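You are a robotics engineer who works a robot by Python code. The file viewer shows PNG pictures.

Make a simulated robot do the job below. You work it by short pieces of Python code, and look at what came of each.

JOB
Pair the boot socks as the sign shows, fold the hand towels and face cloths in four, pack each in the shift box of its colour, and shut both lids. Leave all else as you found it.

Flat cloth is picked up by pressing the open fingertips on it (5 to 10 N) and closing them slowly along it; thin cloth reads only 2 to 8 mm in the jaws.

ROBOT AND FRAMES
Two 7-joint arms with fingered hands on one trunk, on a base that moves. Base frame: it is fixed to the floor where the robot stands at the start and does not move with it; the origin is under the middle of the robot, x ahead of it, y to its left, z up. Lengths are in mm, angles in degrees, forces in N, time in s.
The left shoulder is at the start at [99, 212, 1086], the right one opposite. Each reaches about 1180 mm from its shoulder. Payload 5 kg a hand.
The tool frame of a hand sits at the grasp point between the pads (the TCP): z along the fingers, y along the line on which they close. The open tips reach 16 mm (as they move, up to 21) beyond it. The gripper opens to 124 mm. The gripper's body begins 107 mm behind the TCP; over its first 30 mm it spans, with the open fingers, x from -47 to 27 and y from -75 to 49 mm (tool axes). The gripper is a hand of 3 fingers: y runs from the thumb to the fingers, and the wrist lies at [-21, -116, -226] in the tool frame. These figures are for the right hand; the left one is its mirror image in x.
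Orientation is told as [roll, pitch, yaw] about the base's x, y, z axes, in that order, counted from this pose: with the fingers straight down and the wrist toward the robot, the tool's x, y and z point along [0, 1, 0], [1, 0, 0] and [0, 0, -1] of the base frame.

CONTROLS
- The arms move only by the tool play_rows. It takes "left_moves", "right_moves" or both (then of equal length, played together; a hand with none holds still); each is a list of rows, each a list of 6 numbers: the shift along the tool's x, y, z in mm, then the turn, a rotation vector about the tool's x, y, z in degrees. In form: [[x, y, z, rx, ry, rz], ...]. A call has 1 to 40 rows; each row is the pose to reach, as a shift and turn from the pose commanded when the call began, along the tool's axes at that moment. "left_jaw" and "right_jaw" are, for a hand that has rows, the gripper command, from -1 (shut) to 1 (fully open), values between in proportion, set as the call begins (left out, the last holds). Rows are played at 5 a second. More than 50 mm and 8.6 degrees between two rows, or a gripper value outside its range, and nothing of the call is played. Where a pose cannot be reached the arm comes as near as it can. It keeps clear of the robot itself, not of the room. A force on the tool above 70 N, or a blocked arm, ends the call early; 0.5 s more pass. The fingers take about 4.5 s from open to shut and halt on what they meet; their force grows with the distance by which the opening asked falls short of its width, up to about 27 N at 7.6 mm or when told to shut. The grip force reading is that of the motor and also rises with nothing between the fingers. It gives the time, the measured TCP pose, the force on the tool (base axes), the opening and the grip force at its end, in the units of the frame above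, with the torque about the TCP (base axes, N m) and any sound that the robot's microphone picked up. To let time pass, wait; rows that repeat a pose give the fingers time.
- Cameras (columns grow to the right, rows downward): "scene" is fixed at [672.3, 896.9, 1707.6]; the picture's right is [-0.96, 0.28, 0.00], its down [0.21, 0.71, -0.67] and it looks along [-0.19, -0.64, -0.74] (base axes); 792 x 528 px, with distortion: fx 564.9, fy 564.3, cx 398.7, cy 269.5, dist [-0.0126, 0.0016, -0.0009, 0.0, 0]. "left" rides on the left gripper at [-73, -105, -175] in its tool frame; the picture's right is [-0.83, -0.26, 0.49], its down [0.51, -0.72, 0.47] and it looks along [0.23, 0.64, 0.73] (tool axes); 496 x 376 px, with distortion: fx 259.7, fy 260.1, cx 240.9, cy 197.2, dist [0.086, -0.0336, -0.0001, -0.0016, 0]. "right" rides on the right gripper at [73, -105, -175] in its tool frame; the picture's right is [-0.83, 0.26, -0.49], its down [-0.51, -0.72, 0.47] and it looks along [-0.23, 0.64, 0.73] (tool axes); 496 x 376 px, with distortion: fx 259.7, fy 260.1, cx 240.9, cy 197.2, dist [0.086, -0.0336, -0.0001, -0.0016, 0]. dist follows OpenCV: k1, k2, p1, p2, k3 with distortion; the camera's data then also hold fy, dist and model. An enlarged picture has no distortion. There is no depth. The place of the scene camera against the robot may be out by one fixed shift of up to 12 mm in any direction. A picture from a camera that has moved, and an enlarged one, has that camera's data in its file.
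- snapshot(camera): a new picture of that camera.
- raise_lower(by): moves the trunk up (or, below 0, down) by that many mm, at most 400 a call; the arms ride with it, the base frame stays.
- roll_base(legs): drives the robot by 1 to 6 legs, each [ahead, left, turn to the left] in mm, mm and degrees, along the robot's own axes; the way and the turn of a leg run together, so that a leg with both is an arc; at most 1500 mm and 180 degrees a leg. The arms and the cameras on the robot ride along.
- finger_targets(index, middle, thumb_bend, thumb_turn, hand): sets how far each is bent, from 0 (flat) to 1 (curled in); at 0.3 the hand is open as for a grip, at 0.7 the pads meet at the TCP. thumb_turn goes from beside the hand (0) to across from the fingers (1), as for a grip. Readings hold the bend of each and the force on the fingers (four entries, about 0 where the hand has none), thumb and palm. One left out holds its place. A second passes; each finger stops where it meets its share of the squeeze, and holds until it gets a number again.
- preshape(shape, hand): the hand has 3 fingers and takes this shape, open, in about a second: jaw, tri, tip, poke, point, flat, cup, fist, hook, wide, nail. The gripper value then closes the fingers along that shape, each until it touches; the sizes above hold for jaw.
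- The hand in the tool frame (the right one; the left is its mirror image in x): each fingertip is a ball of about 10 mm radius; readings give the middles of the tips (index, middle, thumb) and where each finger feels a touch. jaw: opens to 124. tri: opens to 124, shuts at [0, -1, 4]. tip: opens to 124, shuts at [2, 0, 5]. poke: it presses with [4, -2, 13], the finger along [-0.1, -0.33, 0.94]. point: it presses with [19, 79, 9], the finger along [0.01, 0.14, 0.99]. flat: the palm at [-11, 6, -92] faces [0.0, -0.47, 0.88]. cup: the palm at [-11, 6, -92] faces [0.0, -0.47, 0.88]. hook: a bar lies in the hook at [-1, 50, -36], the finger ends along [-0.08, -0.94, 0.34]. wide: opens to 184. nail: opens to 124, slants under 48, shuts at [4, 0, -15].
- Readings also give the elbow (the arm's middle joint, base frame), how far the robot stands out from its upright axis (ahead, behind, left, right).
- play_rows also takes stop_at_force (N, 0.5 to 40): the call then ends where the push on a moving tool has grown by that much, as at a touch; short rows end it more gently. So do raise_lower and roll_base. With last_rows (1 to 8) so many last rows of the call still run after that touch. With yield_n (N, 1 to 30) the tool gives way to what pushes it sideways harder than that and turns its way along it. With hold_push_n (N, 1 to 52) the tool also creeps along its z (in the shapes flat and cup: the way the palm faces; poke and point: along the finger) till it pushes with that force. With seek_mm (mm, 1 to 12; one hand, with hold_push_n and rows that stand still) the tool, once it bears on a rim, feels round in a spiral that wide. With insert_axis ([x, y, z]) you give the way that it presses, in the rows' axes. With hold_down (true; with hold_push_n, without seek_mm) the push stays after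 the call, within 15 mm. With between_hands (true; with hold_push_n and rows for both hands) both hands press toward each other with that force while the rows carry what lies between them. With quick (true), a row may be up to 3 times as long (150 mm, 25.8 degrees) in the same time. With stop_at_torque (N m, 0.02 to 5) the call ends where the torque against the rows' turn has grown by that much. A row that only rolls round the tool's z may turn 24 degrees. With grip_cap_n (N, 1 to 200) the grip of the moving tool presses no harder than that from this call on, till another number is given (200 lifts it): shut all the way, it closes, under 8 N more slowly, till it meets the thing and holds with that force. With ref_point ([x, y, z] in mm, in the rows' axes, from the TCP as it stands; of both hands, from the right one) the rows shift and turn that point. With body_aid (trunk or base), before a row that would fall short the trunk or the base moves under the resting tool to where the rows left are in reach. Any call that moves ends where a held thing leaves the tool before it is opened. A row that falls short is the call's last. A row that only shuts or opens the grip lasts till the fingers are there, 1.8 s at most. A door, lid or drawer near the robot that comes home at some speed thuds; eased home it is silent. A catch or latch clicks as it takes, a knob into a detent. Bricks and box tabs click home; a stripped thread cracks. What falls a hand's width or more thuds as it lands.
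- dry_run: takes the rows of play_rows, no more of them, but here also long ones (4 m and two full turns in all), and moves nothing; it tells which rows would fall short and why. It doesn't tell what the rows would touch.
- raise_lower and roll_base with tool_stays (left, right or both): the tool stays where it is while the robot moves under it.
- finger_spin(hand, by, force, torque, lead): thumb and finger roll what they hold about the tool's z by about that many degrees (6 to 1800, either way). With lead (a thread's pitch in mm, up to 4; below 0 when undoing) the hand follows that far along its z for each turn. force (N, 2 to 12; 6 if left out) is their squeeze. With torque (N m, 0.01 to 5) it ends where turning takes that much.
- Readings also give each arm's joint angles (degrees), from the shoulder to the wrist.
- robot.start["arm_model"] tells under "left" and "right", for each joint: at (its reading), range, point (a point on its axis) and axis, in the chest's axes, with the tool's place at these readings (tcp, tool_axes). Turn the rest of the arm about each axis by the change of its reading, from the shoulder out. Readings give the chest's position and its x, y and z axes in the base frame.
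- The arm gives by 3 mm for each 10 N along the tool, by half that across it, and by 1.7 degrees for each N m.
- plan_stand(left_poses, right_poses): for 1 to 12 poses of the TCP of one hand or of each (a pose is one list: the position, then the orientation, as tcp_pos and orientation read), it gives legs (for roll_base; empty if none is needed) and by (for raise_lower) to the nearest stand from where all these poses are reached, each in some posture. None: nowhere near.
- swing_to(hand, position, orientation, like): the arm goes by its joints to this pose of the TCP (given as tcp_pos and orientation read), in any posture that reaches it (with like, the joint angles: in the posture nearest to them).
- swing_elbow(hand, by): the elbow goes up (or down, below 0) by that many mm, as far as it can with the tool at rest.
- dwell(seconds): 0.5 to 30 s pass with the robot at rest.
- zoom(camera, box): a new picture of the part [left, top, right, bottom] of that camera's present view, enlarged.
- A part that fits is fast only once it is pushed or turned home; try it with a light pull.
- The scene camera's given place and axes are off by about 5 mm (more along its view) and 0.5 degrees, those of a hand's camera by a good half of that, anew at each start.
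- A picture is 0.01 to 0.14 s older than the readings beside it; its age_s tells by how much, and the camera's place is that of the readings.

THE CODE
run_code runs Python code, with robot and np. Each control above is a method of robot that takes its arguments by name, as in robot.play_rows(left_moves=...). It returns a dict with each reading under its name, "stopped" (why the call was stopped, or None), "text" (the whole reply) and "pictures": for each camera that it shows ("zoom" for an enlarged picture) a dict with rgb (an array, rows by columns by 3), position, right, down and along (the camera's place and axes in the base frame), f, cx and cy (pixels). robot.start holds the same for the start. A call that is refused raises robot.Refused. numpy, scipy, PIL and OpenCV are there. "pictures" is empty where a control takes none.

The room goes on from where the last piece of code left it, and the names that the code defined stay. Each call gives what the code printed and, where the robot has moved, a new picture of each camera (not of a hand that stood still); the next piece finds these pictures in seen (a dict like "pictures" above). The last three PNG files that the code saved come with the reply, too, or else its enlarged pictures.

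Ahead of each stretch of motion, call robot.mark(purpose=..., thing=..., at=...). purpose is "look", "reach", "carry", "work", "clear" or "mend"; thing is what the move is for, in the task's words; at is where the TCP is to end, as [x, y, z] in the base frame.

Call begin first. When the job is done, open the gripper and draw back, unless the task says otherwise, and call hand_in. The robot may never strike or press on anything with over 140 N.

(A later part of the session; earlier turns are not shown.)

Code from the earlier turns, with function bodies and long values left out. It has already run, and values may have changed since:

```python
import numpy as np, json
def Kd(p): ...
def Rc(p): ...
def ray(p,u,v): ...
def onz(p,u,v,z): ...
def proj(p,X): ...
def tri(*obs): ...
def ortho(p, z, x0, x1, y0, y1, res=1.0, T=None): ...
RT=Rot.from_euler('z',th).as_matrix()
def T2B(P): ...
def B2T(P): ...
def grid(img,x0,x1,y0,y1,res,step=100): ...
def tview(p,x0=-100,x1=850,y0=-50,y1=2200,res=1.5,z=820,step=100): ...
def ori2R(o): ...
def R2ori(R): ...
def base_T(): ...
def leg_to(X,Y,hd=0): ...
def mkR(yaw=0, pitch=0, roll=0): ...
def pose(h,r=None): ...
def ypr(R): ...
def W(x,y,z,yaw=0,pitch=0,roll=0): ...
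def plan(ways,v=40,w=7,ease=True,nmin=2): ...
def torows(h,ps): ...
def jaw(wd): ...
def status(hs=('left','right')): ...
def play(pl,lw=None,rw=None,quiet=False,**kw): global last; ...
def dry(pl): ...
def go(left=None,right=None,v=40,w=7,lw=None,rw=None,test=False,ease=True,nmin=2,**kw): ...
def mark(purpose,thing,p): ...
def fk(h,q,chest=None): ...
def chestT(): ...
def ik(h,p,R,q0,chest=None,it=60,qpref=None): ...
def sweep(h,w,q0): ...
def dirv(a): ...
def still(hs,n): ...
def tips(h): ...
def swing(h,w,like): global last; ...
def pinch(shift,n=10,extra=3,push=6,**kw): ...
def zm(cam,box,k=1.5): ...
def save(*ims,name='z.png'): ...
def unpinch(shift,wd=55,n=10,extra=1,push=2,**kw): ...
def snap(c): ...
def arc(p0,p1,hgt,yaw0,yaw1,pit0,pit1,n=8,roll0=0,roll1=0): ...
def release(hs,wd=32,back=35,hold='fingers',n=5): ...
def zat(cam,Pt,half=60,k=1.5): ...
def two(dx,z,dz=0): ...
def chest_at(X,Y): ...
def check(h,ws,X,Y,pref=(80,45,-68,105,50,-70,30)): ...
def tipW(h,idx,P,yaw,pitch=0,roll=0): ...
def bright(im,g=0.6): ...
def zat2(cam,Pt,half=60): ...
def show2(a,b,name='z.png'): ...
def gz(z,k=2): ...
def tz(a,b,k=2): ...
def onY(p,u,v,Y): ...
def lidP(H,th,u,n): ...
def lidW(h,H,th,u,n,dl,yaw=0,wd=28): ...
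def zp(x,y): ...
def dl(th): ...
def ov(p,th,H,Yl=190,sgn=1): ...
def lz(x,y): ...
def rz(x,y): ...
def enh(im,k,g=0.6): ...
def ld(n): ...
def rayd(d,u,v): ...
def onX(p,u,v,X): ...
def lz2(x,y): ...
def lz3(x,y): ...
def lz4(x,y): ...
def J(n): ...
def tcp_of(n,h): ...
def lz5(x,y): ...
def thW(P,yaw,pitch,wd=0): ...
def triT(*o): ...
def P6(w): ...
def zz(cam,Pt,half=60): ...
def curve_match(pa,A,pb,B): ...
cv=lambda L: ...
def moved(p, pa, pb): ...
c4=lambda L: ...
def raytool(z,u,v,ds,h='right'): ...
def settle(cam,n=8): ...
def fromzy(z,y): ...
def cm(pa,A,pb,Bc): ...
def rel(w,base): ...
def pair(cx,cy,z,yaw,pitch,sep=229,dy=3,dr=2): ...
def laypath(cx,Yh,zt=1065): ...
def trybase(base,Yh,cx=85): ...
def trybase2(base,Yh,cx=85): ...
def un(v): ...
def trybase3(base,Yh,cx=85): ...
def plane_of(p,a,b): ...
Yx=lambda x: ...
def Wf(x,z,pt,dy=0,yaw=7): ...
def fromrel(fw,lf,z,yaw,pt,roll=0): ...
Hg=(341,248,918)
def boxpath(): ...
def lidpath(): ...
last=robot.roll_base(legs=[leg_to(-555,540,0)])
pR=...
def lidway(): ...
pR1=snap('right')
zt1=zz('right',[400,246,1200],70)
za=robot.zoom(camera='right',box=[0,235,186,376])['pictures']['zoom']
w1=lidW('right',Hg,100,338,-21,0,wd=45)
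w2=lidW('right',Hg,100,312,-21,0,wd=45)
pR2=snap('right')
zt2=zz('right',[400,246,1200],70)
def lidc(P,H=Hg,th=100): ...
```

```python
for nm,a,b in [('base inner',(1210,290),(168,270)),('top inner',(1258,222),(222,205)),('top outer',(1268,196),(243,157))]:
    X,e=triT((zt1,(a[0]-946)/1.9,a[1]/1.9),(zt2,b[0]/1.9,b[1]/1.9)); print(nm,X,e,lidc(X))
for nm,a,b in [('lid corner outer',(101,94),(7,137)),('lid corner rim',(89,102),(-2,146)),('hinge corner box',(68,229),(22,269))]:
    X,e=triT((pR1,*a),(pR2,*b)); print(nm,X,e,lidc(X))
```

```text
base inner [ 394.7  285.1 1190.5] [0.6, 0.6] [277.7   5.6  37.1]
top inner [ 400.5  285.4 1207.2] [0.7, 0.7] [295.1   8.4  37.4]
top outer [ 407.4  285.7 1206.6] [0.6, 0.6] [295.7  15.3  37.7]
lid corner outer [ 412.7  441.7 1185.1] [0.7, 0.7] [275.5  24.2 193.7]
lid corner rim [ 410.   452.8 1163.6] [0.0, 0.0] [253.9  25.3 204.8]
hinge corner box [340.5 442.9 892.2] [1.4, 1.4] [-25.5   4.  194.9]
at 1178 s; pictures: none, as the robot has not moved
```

```python
go(right=[lidW('right',Hg,100,272,-21,0,wd=45)],v=6,stop_at_force=3)
if not last['stopped']:
    mark('work','lid of the green box',[20,248,930])
    wr=[lidW('right',Hg,th,272,-16,0,wd=35) for th in (97,92,87,82,76,70)]
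    go(right=wr,v=10,rw=35,stop_at_force=8)
    print([lidc(t,th=70) for t in tips('right')])
    pR3=snap('right')
    save(ov(pR3,70,Hg,Yl=190)[200:1128,0:1200],name='n53.png')
```

```text
t 1179.9 stopped: None
 right: p[ 401.   248.9 1187.8] ypr[-0.1  9.8 -0.3] F[-0.3  0.2  0.2] w 44.9 g 0.2 ff [0.1, 0.0, 0.1, 0.0, 0.0, 0.0] elb[-102.2  111.7 1444.2] q[ 131   30 -119   56  104  -61   22]
  > right joints allow a turn about the tool's z of: [80.0, -50.0]
t 1186.3 stopped: None
 right: p[ 257.4  247.4 1181.7] ypr[ -0.3 -20.    0.1] F[-0.   0.4  0. ] w 33.7 g 0.1 ff [0.0, 0.1, 0.1, 0.0, 0.5, 0.1] elb[-257.   -60.1 1434.1] q[ 141   57 -123  110   48  -47   74]
  > right_touch: [-, -, [0.0, -19.2, 4.2]]
  > right joints allow a turn about the tool's z of: [120.0, -30.0]
[array([271.5,  38.5,   6.7]), array([271.4,  37.6, -16.3]), array([271.5, -17.8,  -0.6])]
at 1186 s; pictures: scene, right, n53.png
```

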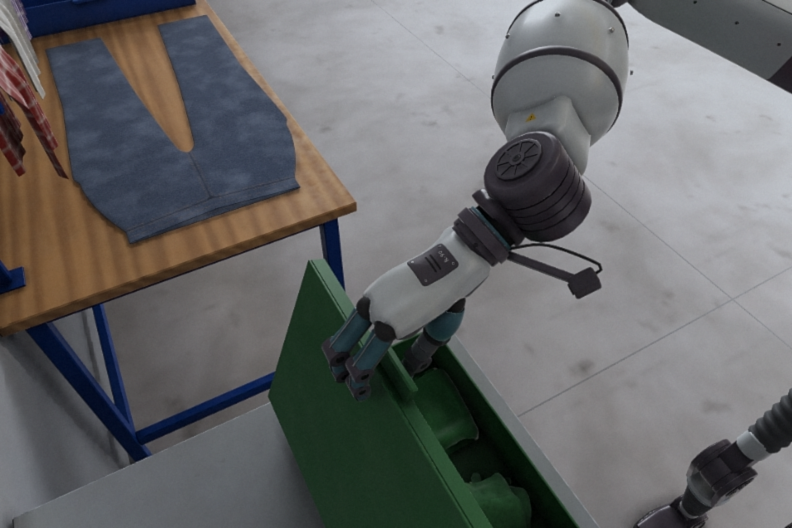

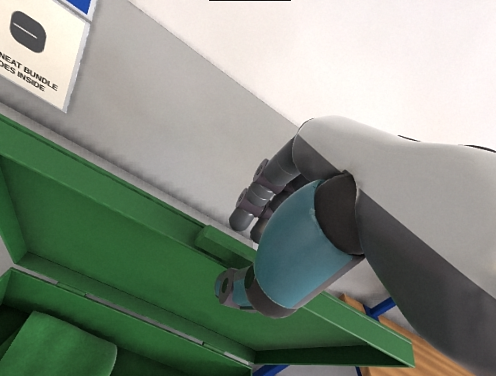

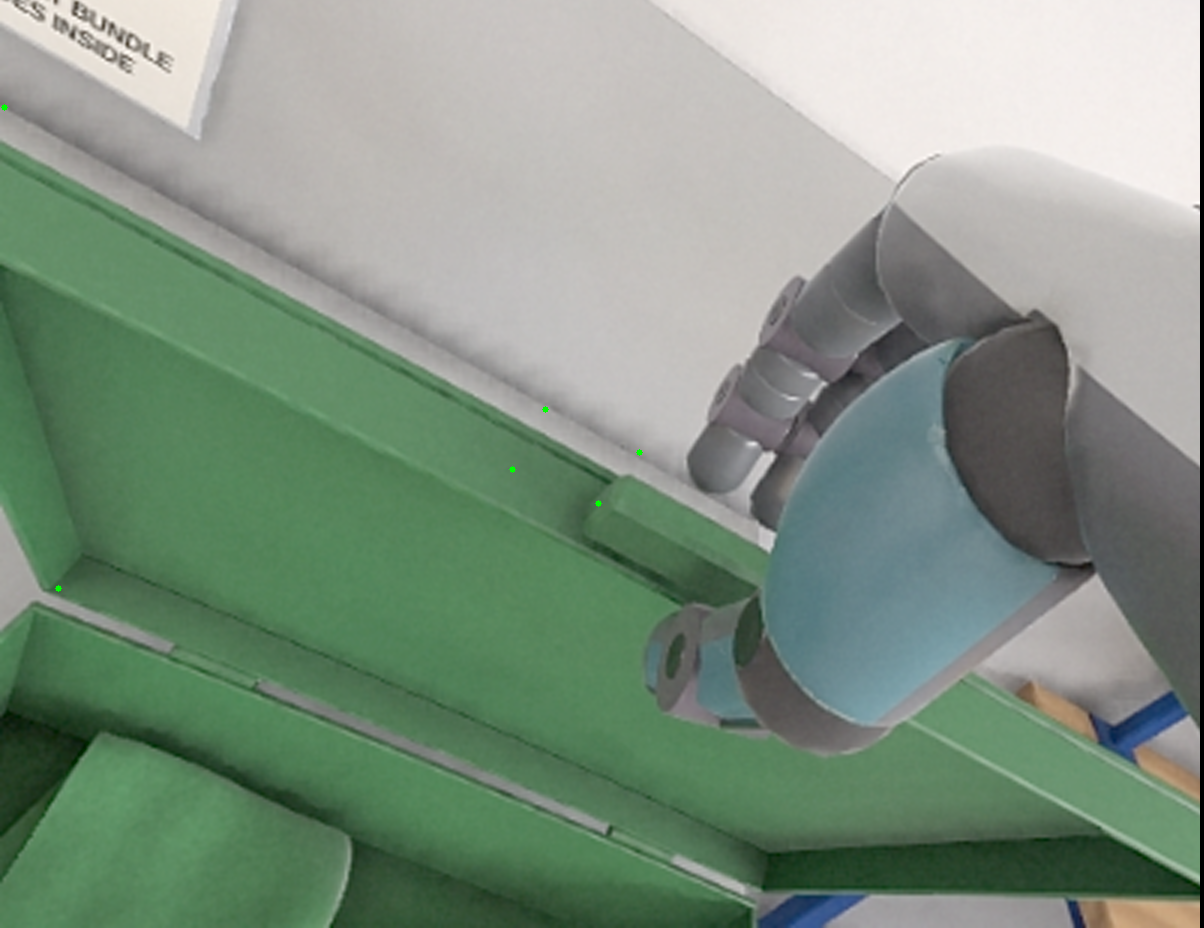

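```python
def tabfit(z,uv,n0,H,th):
    o,r_=ray(z,*uv); o=B2T(o); r_=RT.T@r_; a=np.radians(th); N=np.array([np.sin(a),0,np.cos(a)])
    X=o+r_*((n0-(o-H)@N)/(r_@N)); return X.round(1),lidc(X,H,th)
zt3=zz('right',lidP(Hg,68.4,285,10)+[0,20,0],45)
save(enh(zt3['rgb'],2,0.7),name='n54.png')
print(tabfit(pR3,(196,246),5.6,np.array(Hg),68.4), tabfit(pR3,(208,225.3),15.3,np.array(Hg),68.4))
```

```text
(array([ 245.1,  285. , 1175.4]), array([274.6,   5.6,  37. ])) (array([ 247.4,  286.9, 1196. ]), array([292.9,  15.3,  38.9]))
at 1186 s; pictures: n54.png
```

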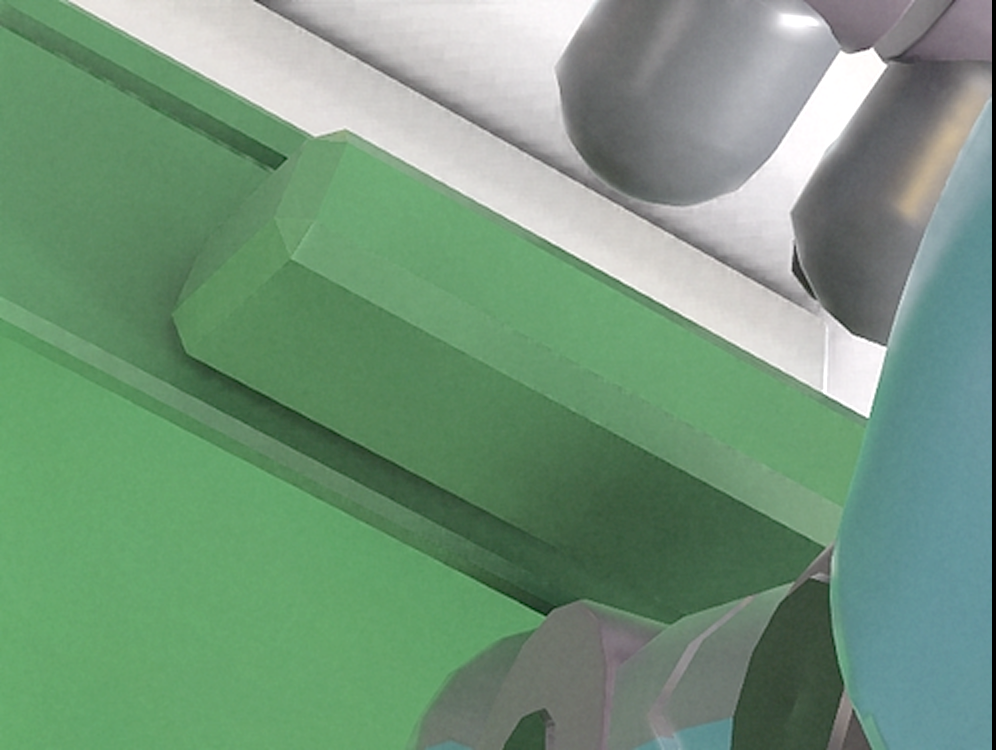

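```python
wr=[lidW('right',Hg,th,u,-16,dl,wd=35) for th,u,dl in ((62,272,0),(54,274,0),(46,278,1),(38,283,2),(31,285,4),(25,285,6))]
r=go(right=wr,v=14,test=True)
if 'every row' in r['text']:
    go(right=wr,v=14)
    print([lidc(t,th=25) for t in tips('right')])
    pR4=snap('right'); zt4=zz('right',lidP(Hg,23,285,10)+[0,10,0],60)
    save(enh(zt4['rgb'],2,0.7),enh(pR4['rgb'],2,0.6),name='n55.png')
```

```text
dry 18 rows: every row is in reach
right fingertips at the last pose, as now bent (base frame): [[449.0, 566.0, 1070.0], [454.0, 543.0, 1070.0], [422.0, 551.0, 1022.0]]
t 1190.3 stopped: None
 right: p[  85.7  247.  1049.2] ypr[ -0.3 -59.1   0.4] F[-1.6  1.  -1.1] w 35.0 g 0.0 ff [0.0, 0.0, 0.0, 0.0, 2.5, 0.0] elb[-350.8 -123.4 1269. ] q[ 104   73 -122  134  -46  -72  119]
  > right_touch: [-, -, [-0.1, -20.0, 7.8]]
  > right joints allow a turn about the tool's z of: [90.0, -80.0]
[array([279.2,  37.2,   6.4]), array([279.2,  36.3, -16.6]), array([286.7, -16.8,  -1.1])]
at 1190 s; pictures: scene, right, n55.png
```

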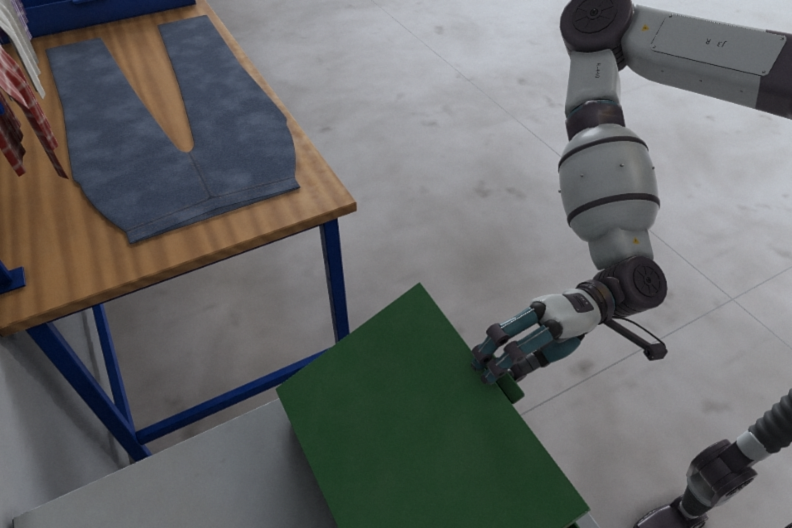

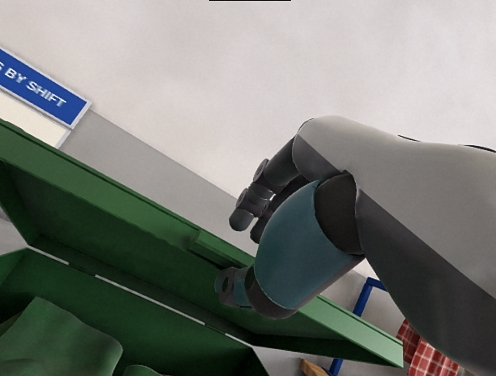

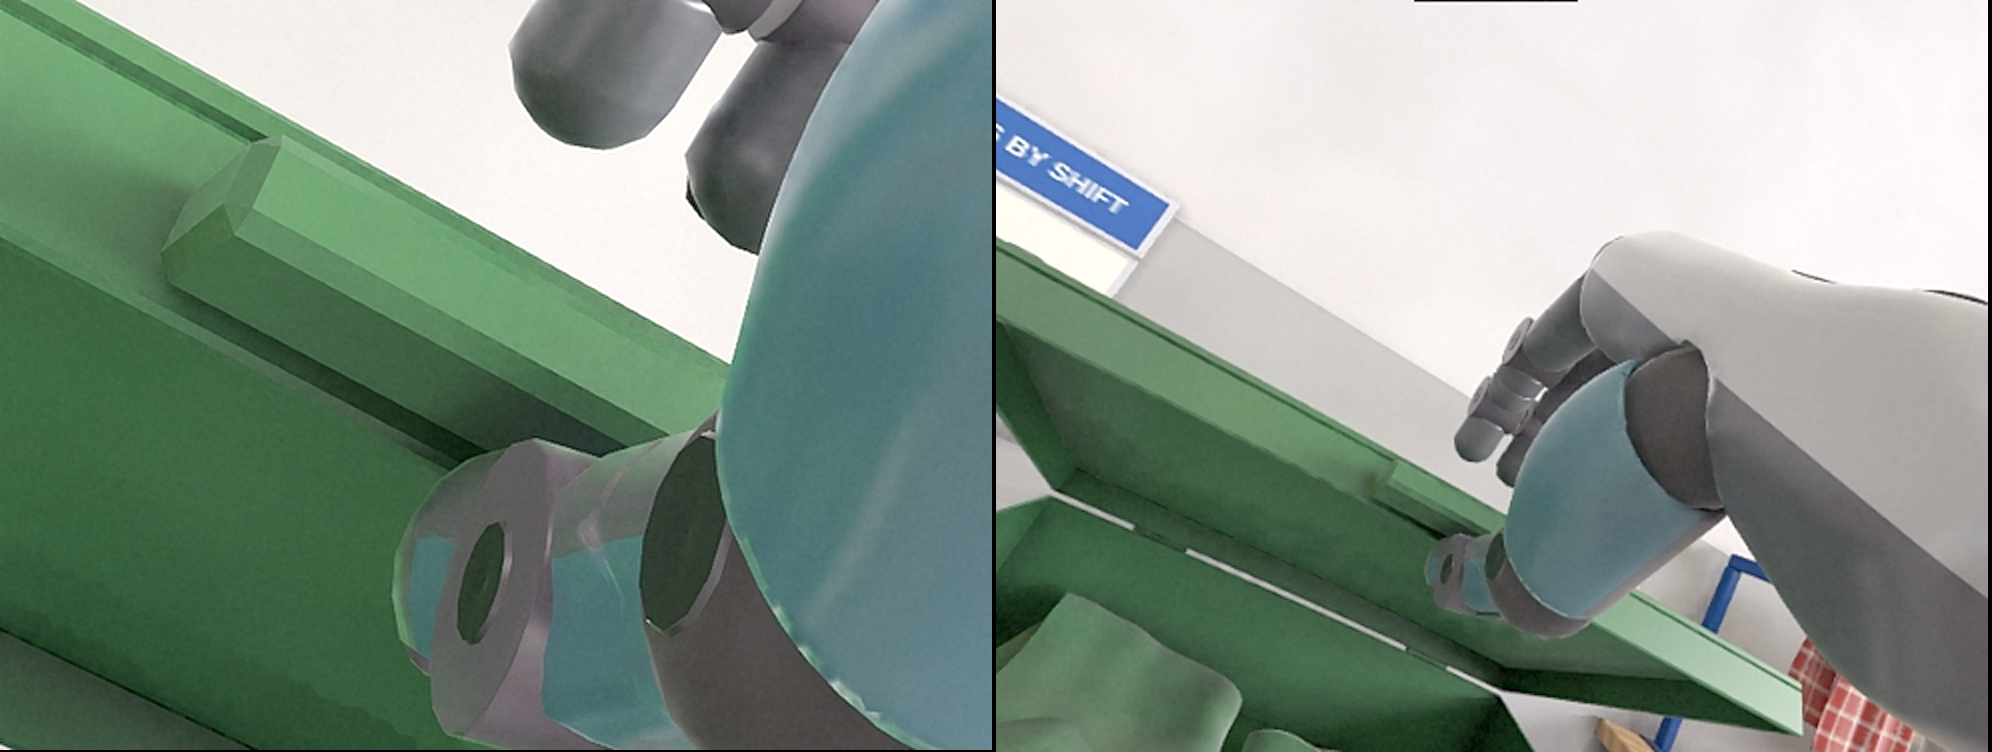

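```python
for th in (22.5,23,23.5): print(th,tabfit(zt4,(85,140),5.6,np.array(Hg),th), tabfit(zt4,(139,69),15.3,np.array(Hg),th))
print('box corner',triT((pR1,68,229),(pR2,22,269),(pR3,12,268),(pR4,25,248)), triT((pR1,68,229),(pR3,12,268)))
pS=snap('scene'); print({k:last[k] for k in ('right_fingertips','right_touch','right_wrist_force')})
# lid corners seen by the right camera
print('right lid corner',tabfit(pR4,(403,366),0,np.array(Hg),23),'hinge right',B2T(onz(pR4,253,346,913)))
```

```text
22.5 (array([  77.6,  290.4, 1033.2]), array([287.4,   5.6,  42.4])) (array([  65.5,  290.3, 1048.7]), array([304.6,  15.3,  42.3]))
23 (array([  85.7,  289.2, 1032.4]), array([279.7,   5.6,  41.2])) (array([  72.4,  289.2, 1048.6]), array([298.2,  15.3,  41.2]))
23.5 (array([  93.4,  288. , 1031.8]), array([272.4,   5.6,  40. ])) (array([  79.1,  288.1, 1048.6]), array([292.2,  15.3,  40.1]))
box corner (array([337.6, 442.5, 908.2]), [4.5, 3.3, 1.0, 7.1]) (array([335.3, 439.1, 910.9]), [1.8, 1.8])
{'right_fingertips': [[7.4, 26.8, 4.9], [-15.6, 26.0, 5.0], [-0.2, -27.6, 3.0]], 'right_touch': [None, None, [-0.1, -20.0, 7.8]], 'right_wrist_force': [-1.8, 0.6, -1.1]}
right lid corner (array([  72.5,   74.1, 1032. ]), array([ 291.6,    0. , -173.9])) hinge right [342.6  57.3 913. ]
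at 1190 s; pictures: none, as the robot has not moved
```

```python
wr=[lidW('right',Hg,th,u,-16,dl,wd=35) for th,u,dl in ((22,289,7),(18,293,8),(14,295,9),(10,295,10))]
r=go(right=wr,v=9,test=True)
if 'every row' in r['text']:
    go(right=wr,v=9)
    print([lidc(t,th=10) for t in tips('right')], tips('right')[2])
    pR5=snap('right'); zt5=zz('right',lidP(Hg,7.5,285,0)+[0,10,0],70)
    print({k:last.get(k) for k in ('right_fingertips','right_touch')})
    save(enh(zt5['rgb'],2,0.7),enh(pR5['rgb'],2,0.6),name='n56.png')
```

```text
dry 10 rows: every row is in reach
right fingertips at the last pose, as now bent (base frame): [[413.0, 559.0, 1005.0], [418.0, 536.0, 1005.0], [394.0, 546.0, 954.0]]
t 1192.7 stopped: None
 right: p[ 54.  248.2 981. ] ypr[  0.1 -69.9   0.2] F[-0.   0.8 -1.6] w 35.3 g 0.1 ff [0.1, 0.0, 0.0, 0.0, 2.2, 0.0] elb[-326.6 -105.8 1213.1] q[  90   68 -122  126  -66  -86  127]
  > right_touch: [-, -, [0.2, -19.7, 2.6]]
  > right joints allow a turn about the tool's z of: [200.0, -90.0]
[array([284.1,  37.7,   7.7]), array([284. ,  36.9, -15.3]), array([295.5, -15.5,  -0. ])] [ 47.3 248.  954. ]
{'right_fingertips': [[7.4, 26.8, 4.9], [-15.6, 26.0, 5.0], [-0.2, -27.6, 3.0]], 'right_touch': [None, None, [0.2, -19.7, 2.6]]}
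at 1193 s; pictures: scene, right, n56.png
```

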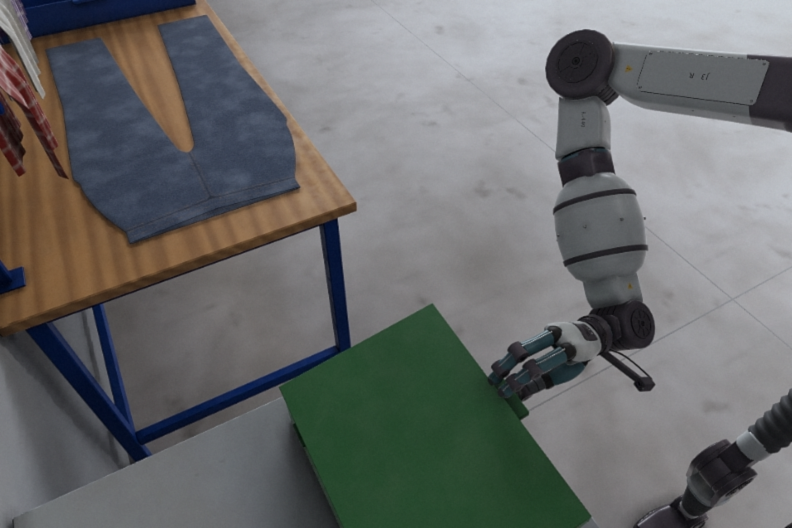

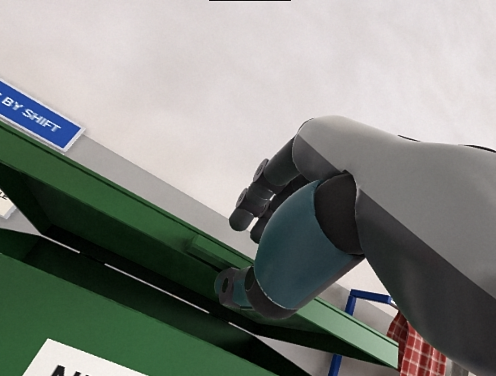

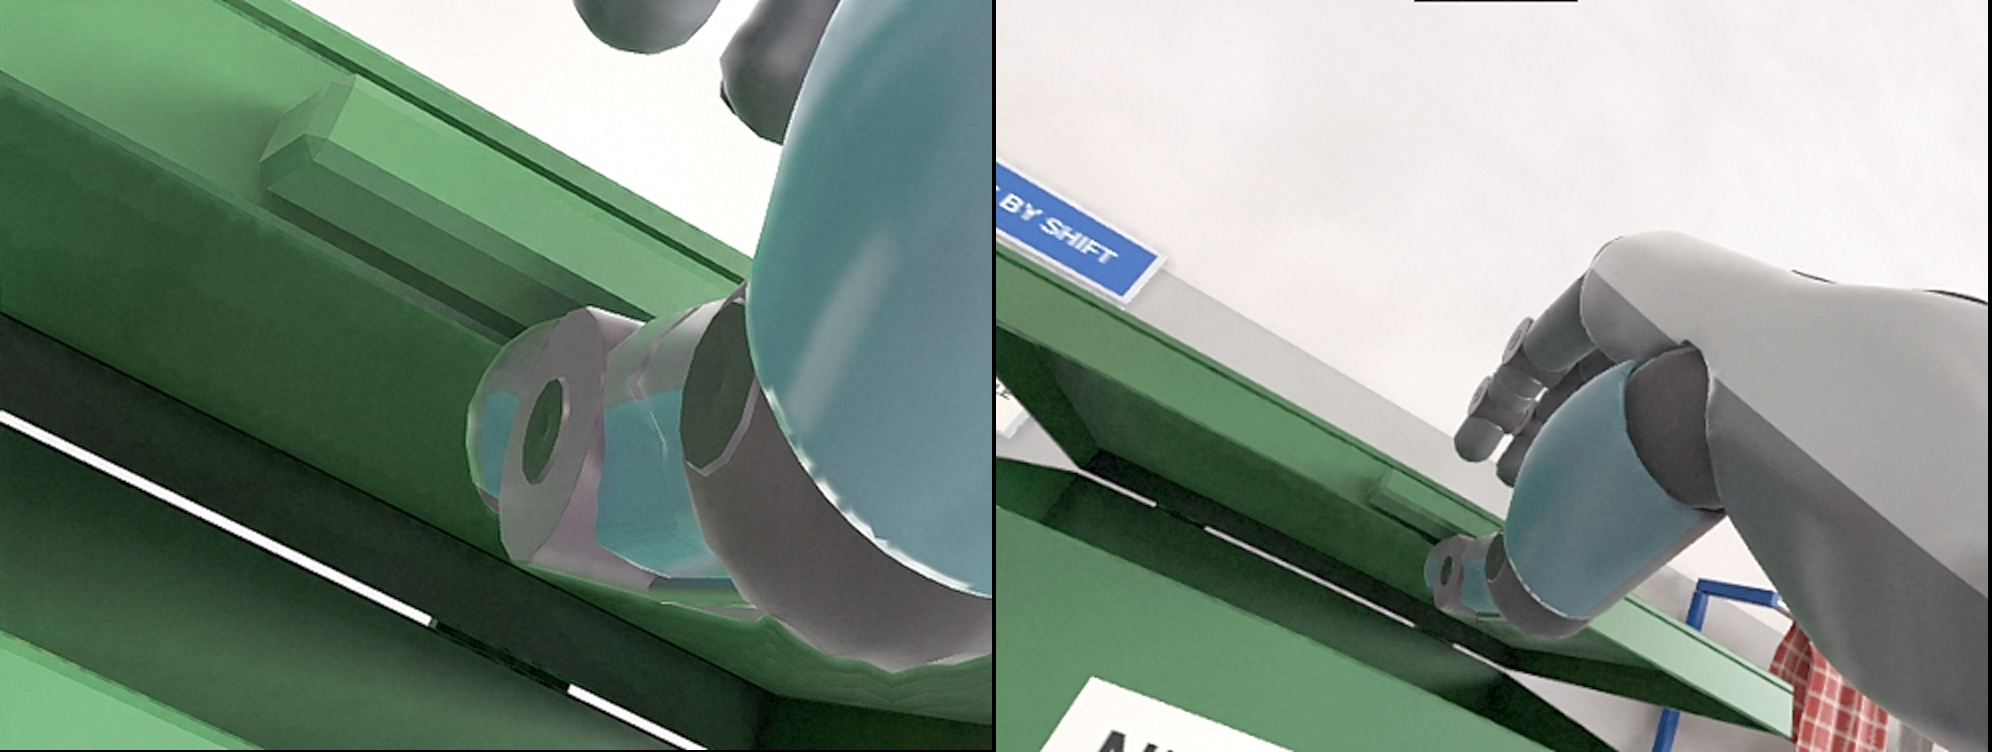

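```python
t0=np.array(last['right_fingertips'])[2]
def thumbW(P,pt): R=mkR(0,pt,0); return (np.array(P,float)-R@t0,R)
zs=[949,942,935,929,924,920,917,914,911.5,909,906.5,904]
pl={'right':[thumbW([47.2-0.8*(954-z)/50,248,z],-70-6*(954-z)/50) for z in zs]}
r=dry(pl)
if 'every row' in r['text']:
    play(pl,stop_at_force=5)
    print(tips('right')); print(last['text'][-400:])
    pR6=snap('right'); zt6=zz('right',[55,255,920],70)
    save(enh(zt6['rgb'],2,0.7),enh(pR6['rgb'],2,0.6),name='n57.png')
```

```text
dry 12 rows: every row is in reach
right fingertips at the last pose, as now bent (base frame): [[407.0, 557.0, 956.0], [412.0, 535.0, 956.0], [394.0, 546.0, 904.0]]
t 1195.8 stopped: None
 right: p[ 49.8 248.2 931.5] ypr[  1.3 -75.8  -1.4] F[-1.1 -0.1 -0.2] w 34.0 g 0.1 ff [0.1, 0.0, 0.1, 0.0, 2.3, 0.1] elb[-309.7  -85.3 1168.2] q[  80   63 -119  117  -74  -92  130]
  > right_touch: [-, -, [3.3, -26.9, 12.4]]
  > right joints allow a turn about the tool's z of: [220.0, -100.0]
[[ 61.1 255.8 956.2]
 [ 61.  232.7 955.6]
 [ 45.7 247.1 904.6]]
, 63.0, -119.4, 117.3, -74.3, -92.5, 130.4]
right_elbow: [118.0, 142.9, 1168.2]
right joints allow a turn about the tool's z of: [220.0, -100.0]
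trunk travel left (down, up): [-494.0, 70.0]
robot x, y, heading: [-254.3, 705.9, 11.7]
stands out: [640.0, 260.0, 760.0, 720.0]
chest position: [-224.5, 709.0, 1313.0]
chest axes: [[0.918, 0.188, -0.3491], [-0.2007, 0.9797, 0.0], [0.342, 0.0701, 0.9371]]
at 1196 s; pictures: scene, right, n57.png
```

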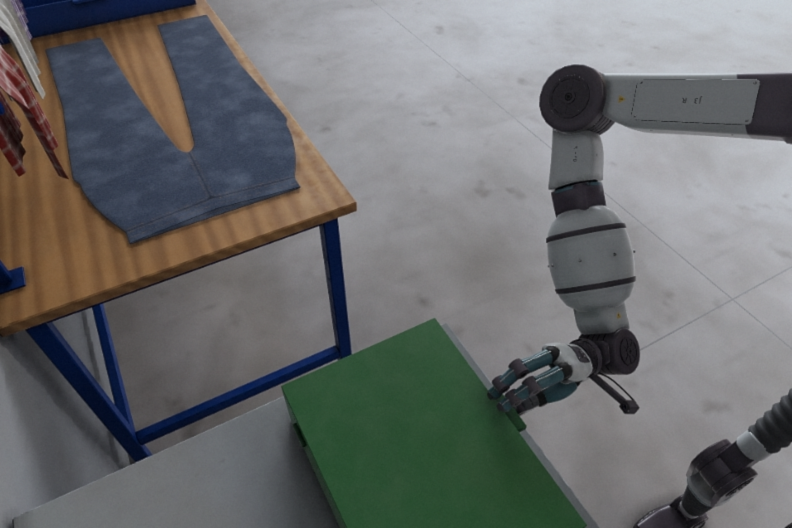

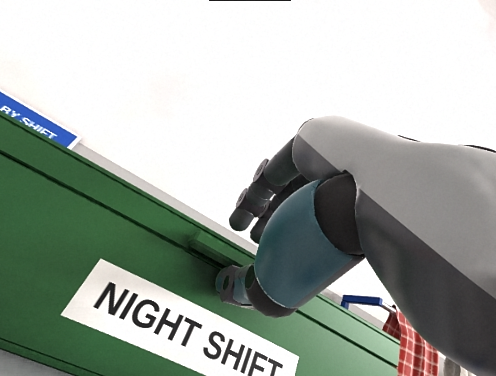

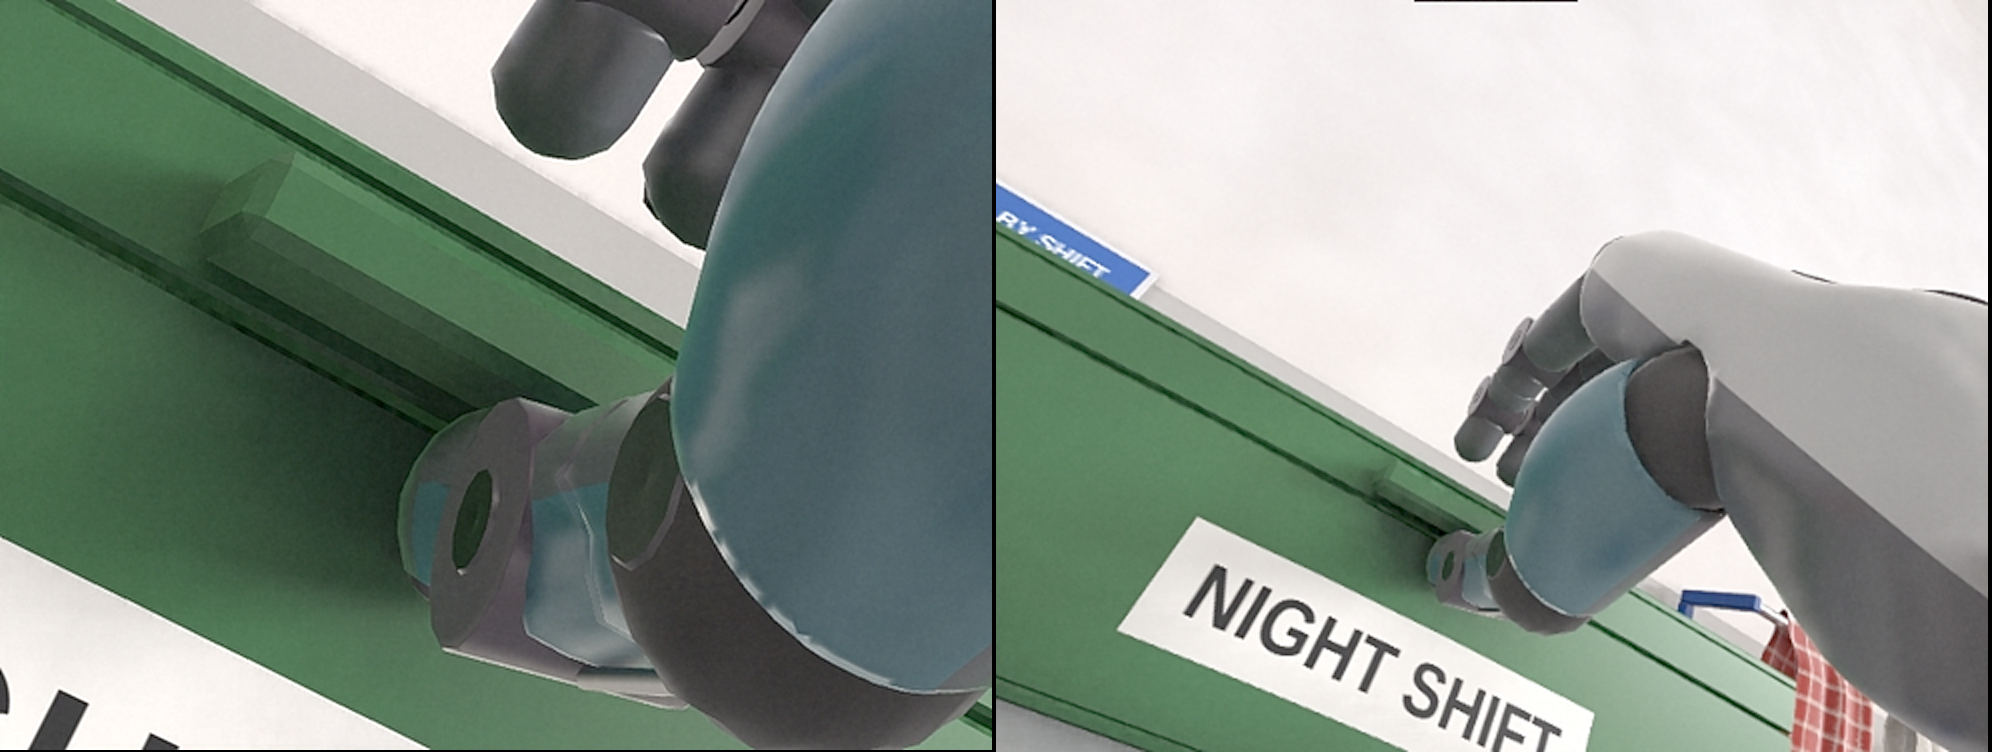

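```python
p,R=pose('right')
w0=[W(28,248,929,0,-76),W(2,248,931,0,-75)]
wr=[W(-22,235,975,0,-58),W(-20,215,1060,0,-28)]
r=go(right=w0+wr,v=20,test=True)
if 'every row' in r['text']:
    mark('clear','lid of the green box',[-20,215,1060])
    go(right=w0,v=12,quiet=True)
    pl=pose('left'); go(right=wr,left=[pl,pl],v=22,rw=124,lw=124)
```

```text
dry 12 rows: right hand would fall short: row 9, 10, 11, 12 (row 9: joint 4 at its end (1 is at the shoulder); short by 17.0 mm and 6.0 degrees; the last pose is in reach with the trunk moved by 50.0 mm; with body_aid the robot looks for a place from which the rows are in reach)
right fingertips at the last pose, as now bent (base frame): [[360.0, 512.0, 1068.0], [365.0, 490.0, 1068.0], [314.0, 494.0, 1044.0]]
at 1196 s; pictures: scene
```

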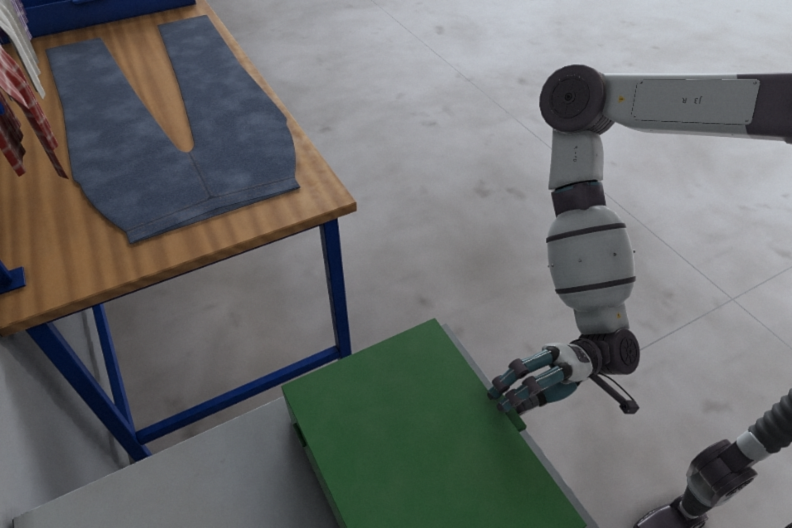

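```python
w0=[W(28,248,929,0,-76),W(2,248,931,0,-75)]
w1=[W(-14,248,955,0,-68)]
r=go(right=w0+w1,v=12,test=True)
if 'every row' in r['text']:
    mark('clear','lid of the green box',[-165,248,955])
    go(right=w0,v=12,quiet=True)
    pl_=pose('left'); go(right=w1,left=[pl_],v=6,w=2,rw=124,lw=124,nmin=9)
    last=robot.roll_base(legs=[[-150,0,0]]); status(); print(base_T())
    pR=snap('right'); pL=snap('left'); pS=snap('scene')
    save(enh(pR['rgb'],2,0.6),enh(pL['rgb'],2,0.6),name='n58.png')
```

```text
dry 8 rows: every row is in reach
right fingertips at the last pose, as now bent (base frame): [[348.0, 544.0, 978.0], [353.0, 521.0, 978.0], [328.0, 531.0, 928.0]]
t 1199.9 stopped: None
 left: p[ -29.4  975.  1020.1] ypr[-16.  -17.9  -0.2] F[ 0.2 -0.  -0.5] w 123.1 g 0.1 ff [0.0, 0.0, 0.0, 0.0, 0.0, 0.0] elb[-599.  1220.  1258.1] q[ 126  108 -118  133   58  -30   24]
 right: p[-13.7 247.2 955.4] ypr[ -0.4 -68.2   0.4] F[ 0.3 -0.2 -0.2] w 116.2 g 0.1 ff [0.1, 0.0, 0.0, 0.0, 0.0, 0.0] elb[-369.6 -116.  1193.1] q[  78   72 -117  130  -73  -87  125]
  > left joints allow a turn about the tool's z of: [10.0, -130.0]
  > right joints allow a turn about the tool's z of: [200.0, -90.0]
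t 1201.9 stopped: None
 left: p[-174.9  977.5 1020.1] ypr[-16.  -17.9  -0.2] F[ 0.6  0.1 -0.6] w 123.1 g 0.0 ff [0.0, 0.1, 0.1, 0.0, 0.1, 0.0] elb[-744.9 1222.4 1258. ] q[ 126  108 -118  133   58  -30   24]
 right: p[-159.3  249.8  954.8] ypr[ -0.3 -68.    0.4] F[-0.   0.3 -0.2] w 116.2 g 0.0 ff [0.0, 0.0, 0.0, 0.0, 0.1, 0.0] elb[-514.8 -114.6 1193.3] q[  78   72 -117  130  -73  -87  125]
(array([-700.3,  544.3]), -0.8499999999999996)
at 1203 s; pictures: scene, right, left, n58.png
```

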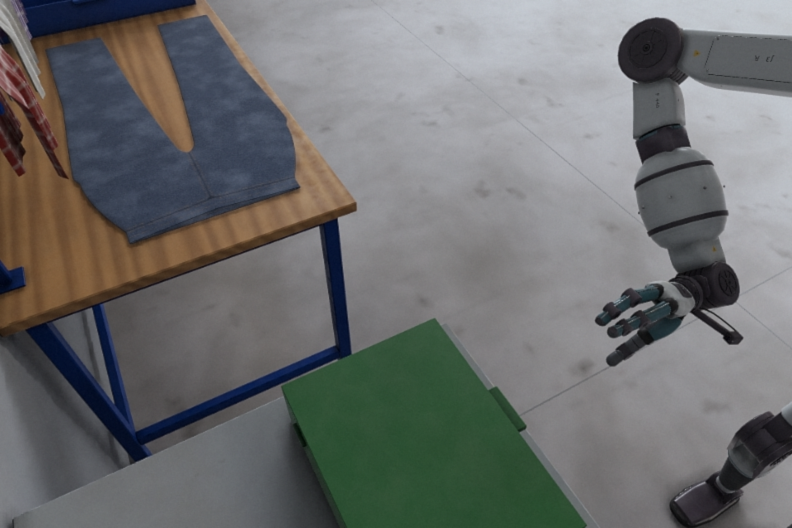

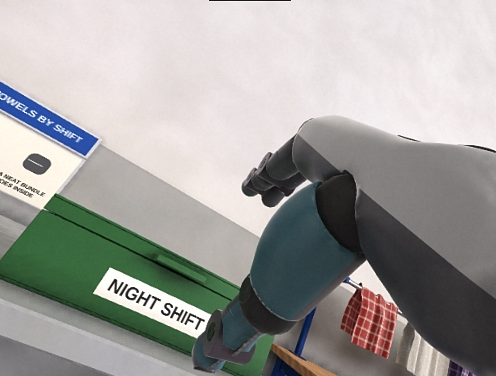

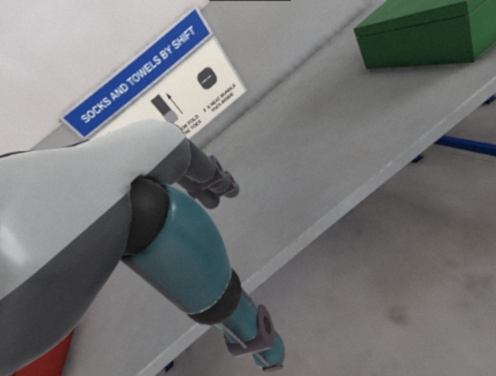

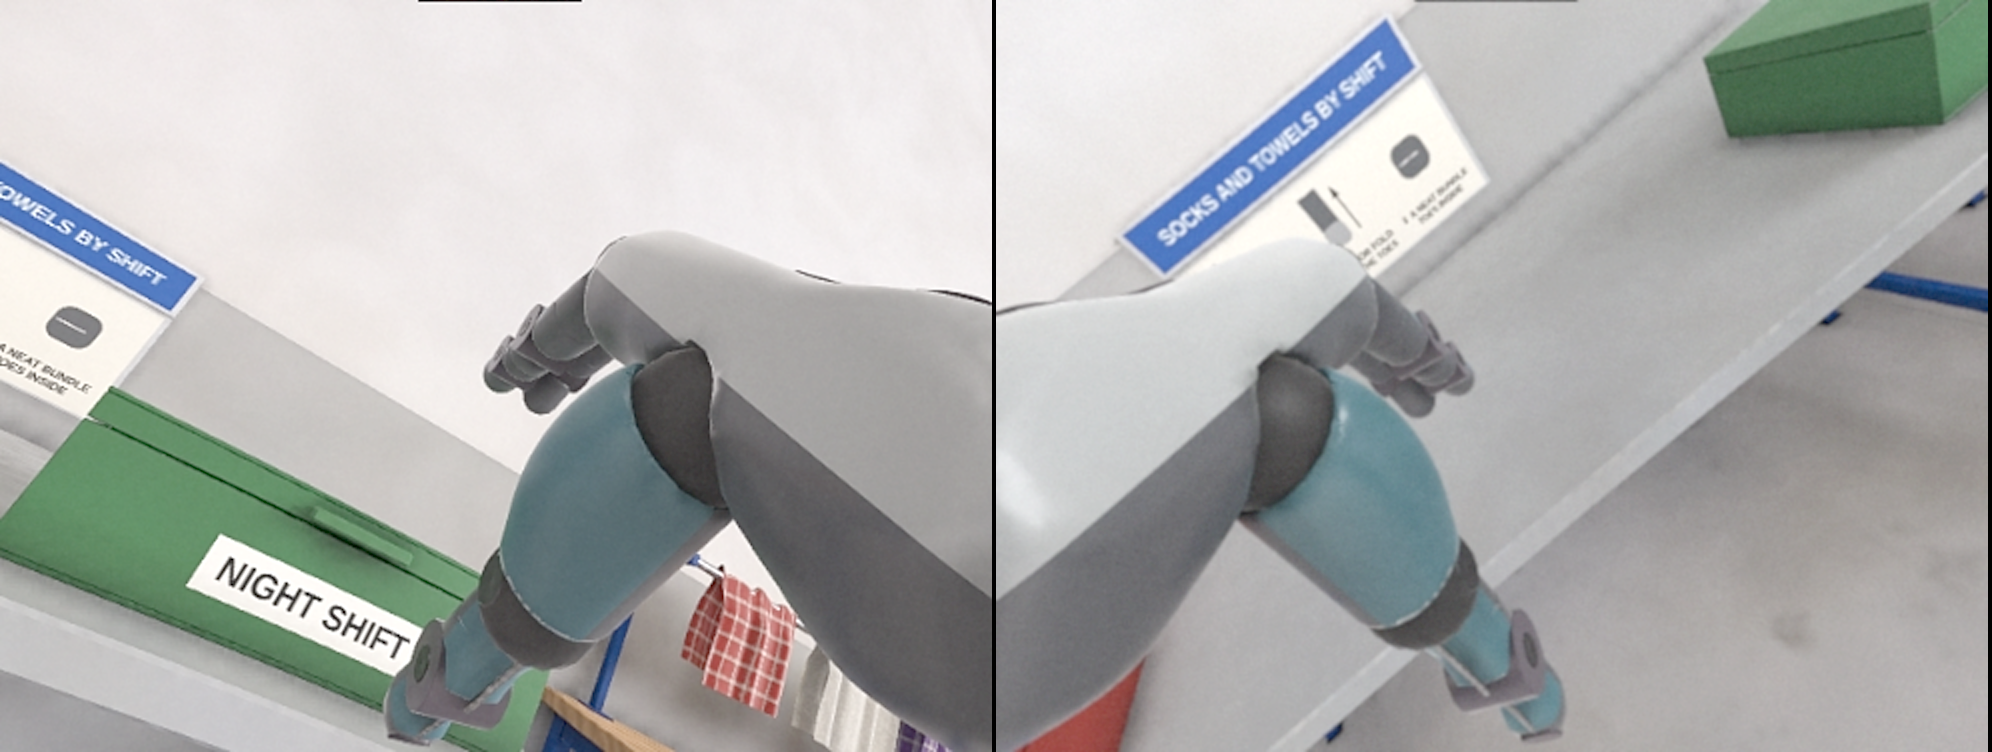

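```python
s0=robot.start['pictures']['scene']['rgb']; s1=snap('scene')['rgb']
save(s0,s1,name='n59.png')
zg=robot.zoom(camera='left',box=[340,0,496,118])['pictures']['zoom']
save(enh(zg['rgb'],1.6,0.6),name='n60.png')
```

```text
at 1206 s; pictures: n59.png, n60.png
```

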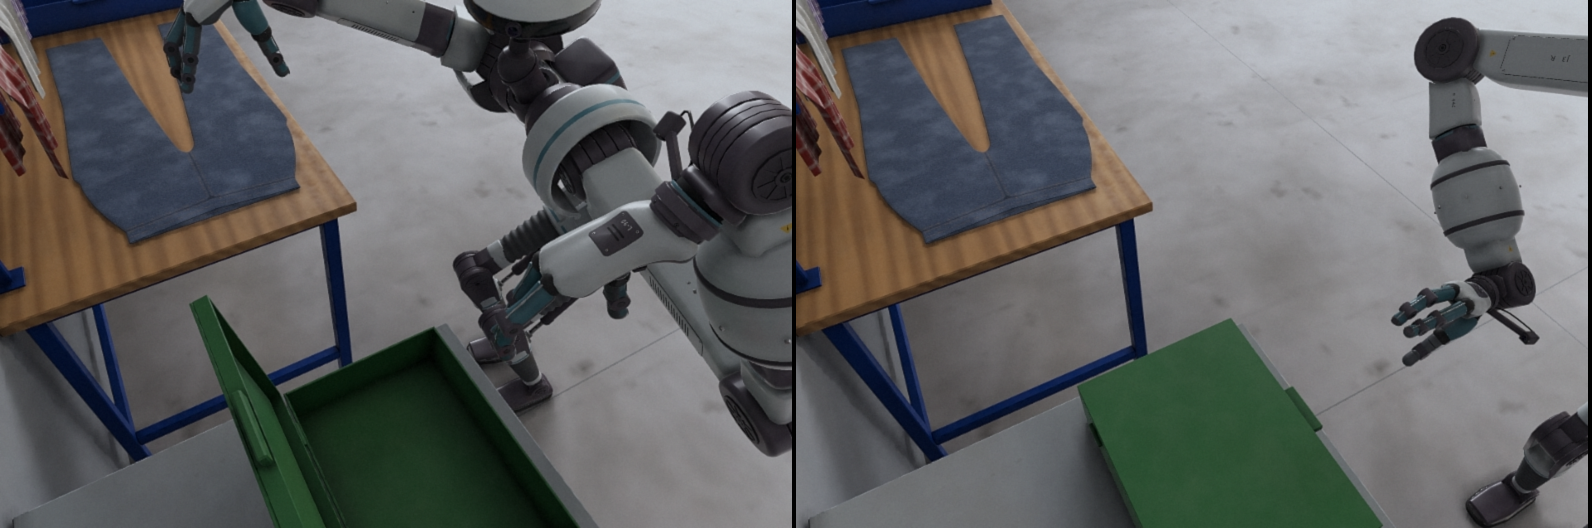

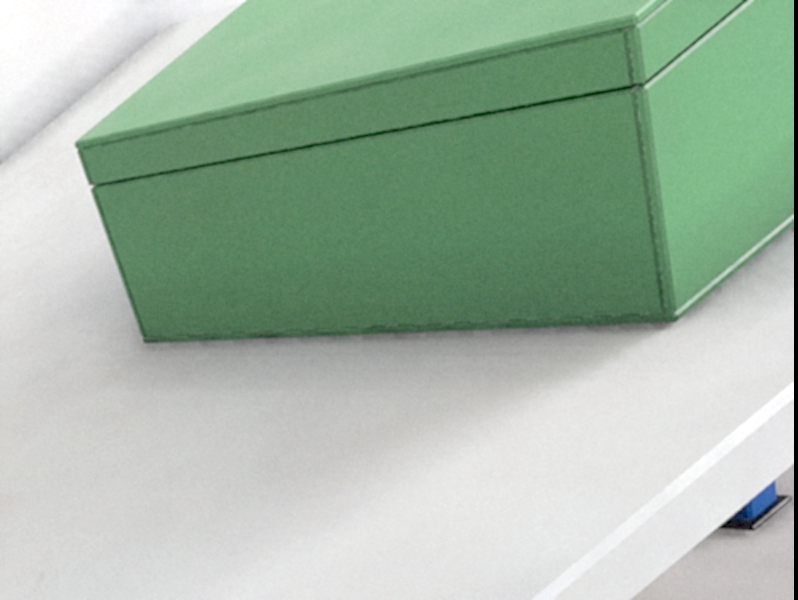

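Request:
hand_in()

```text
Handed in.
```

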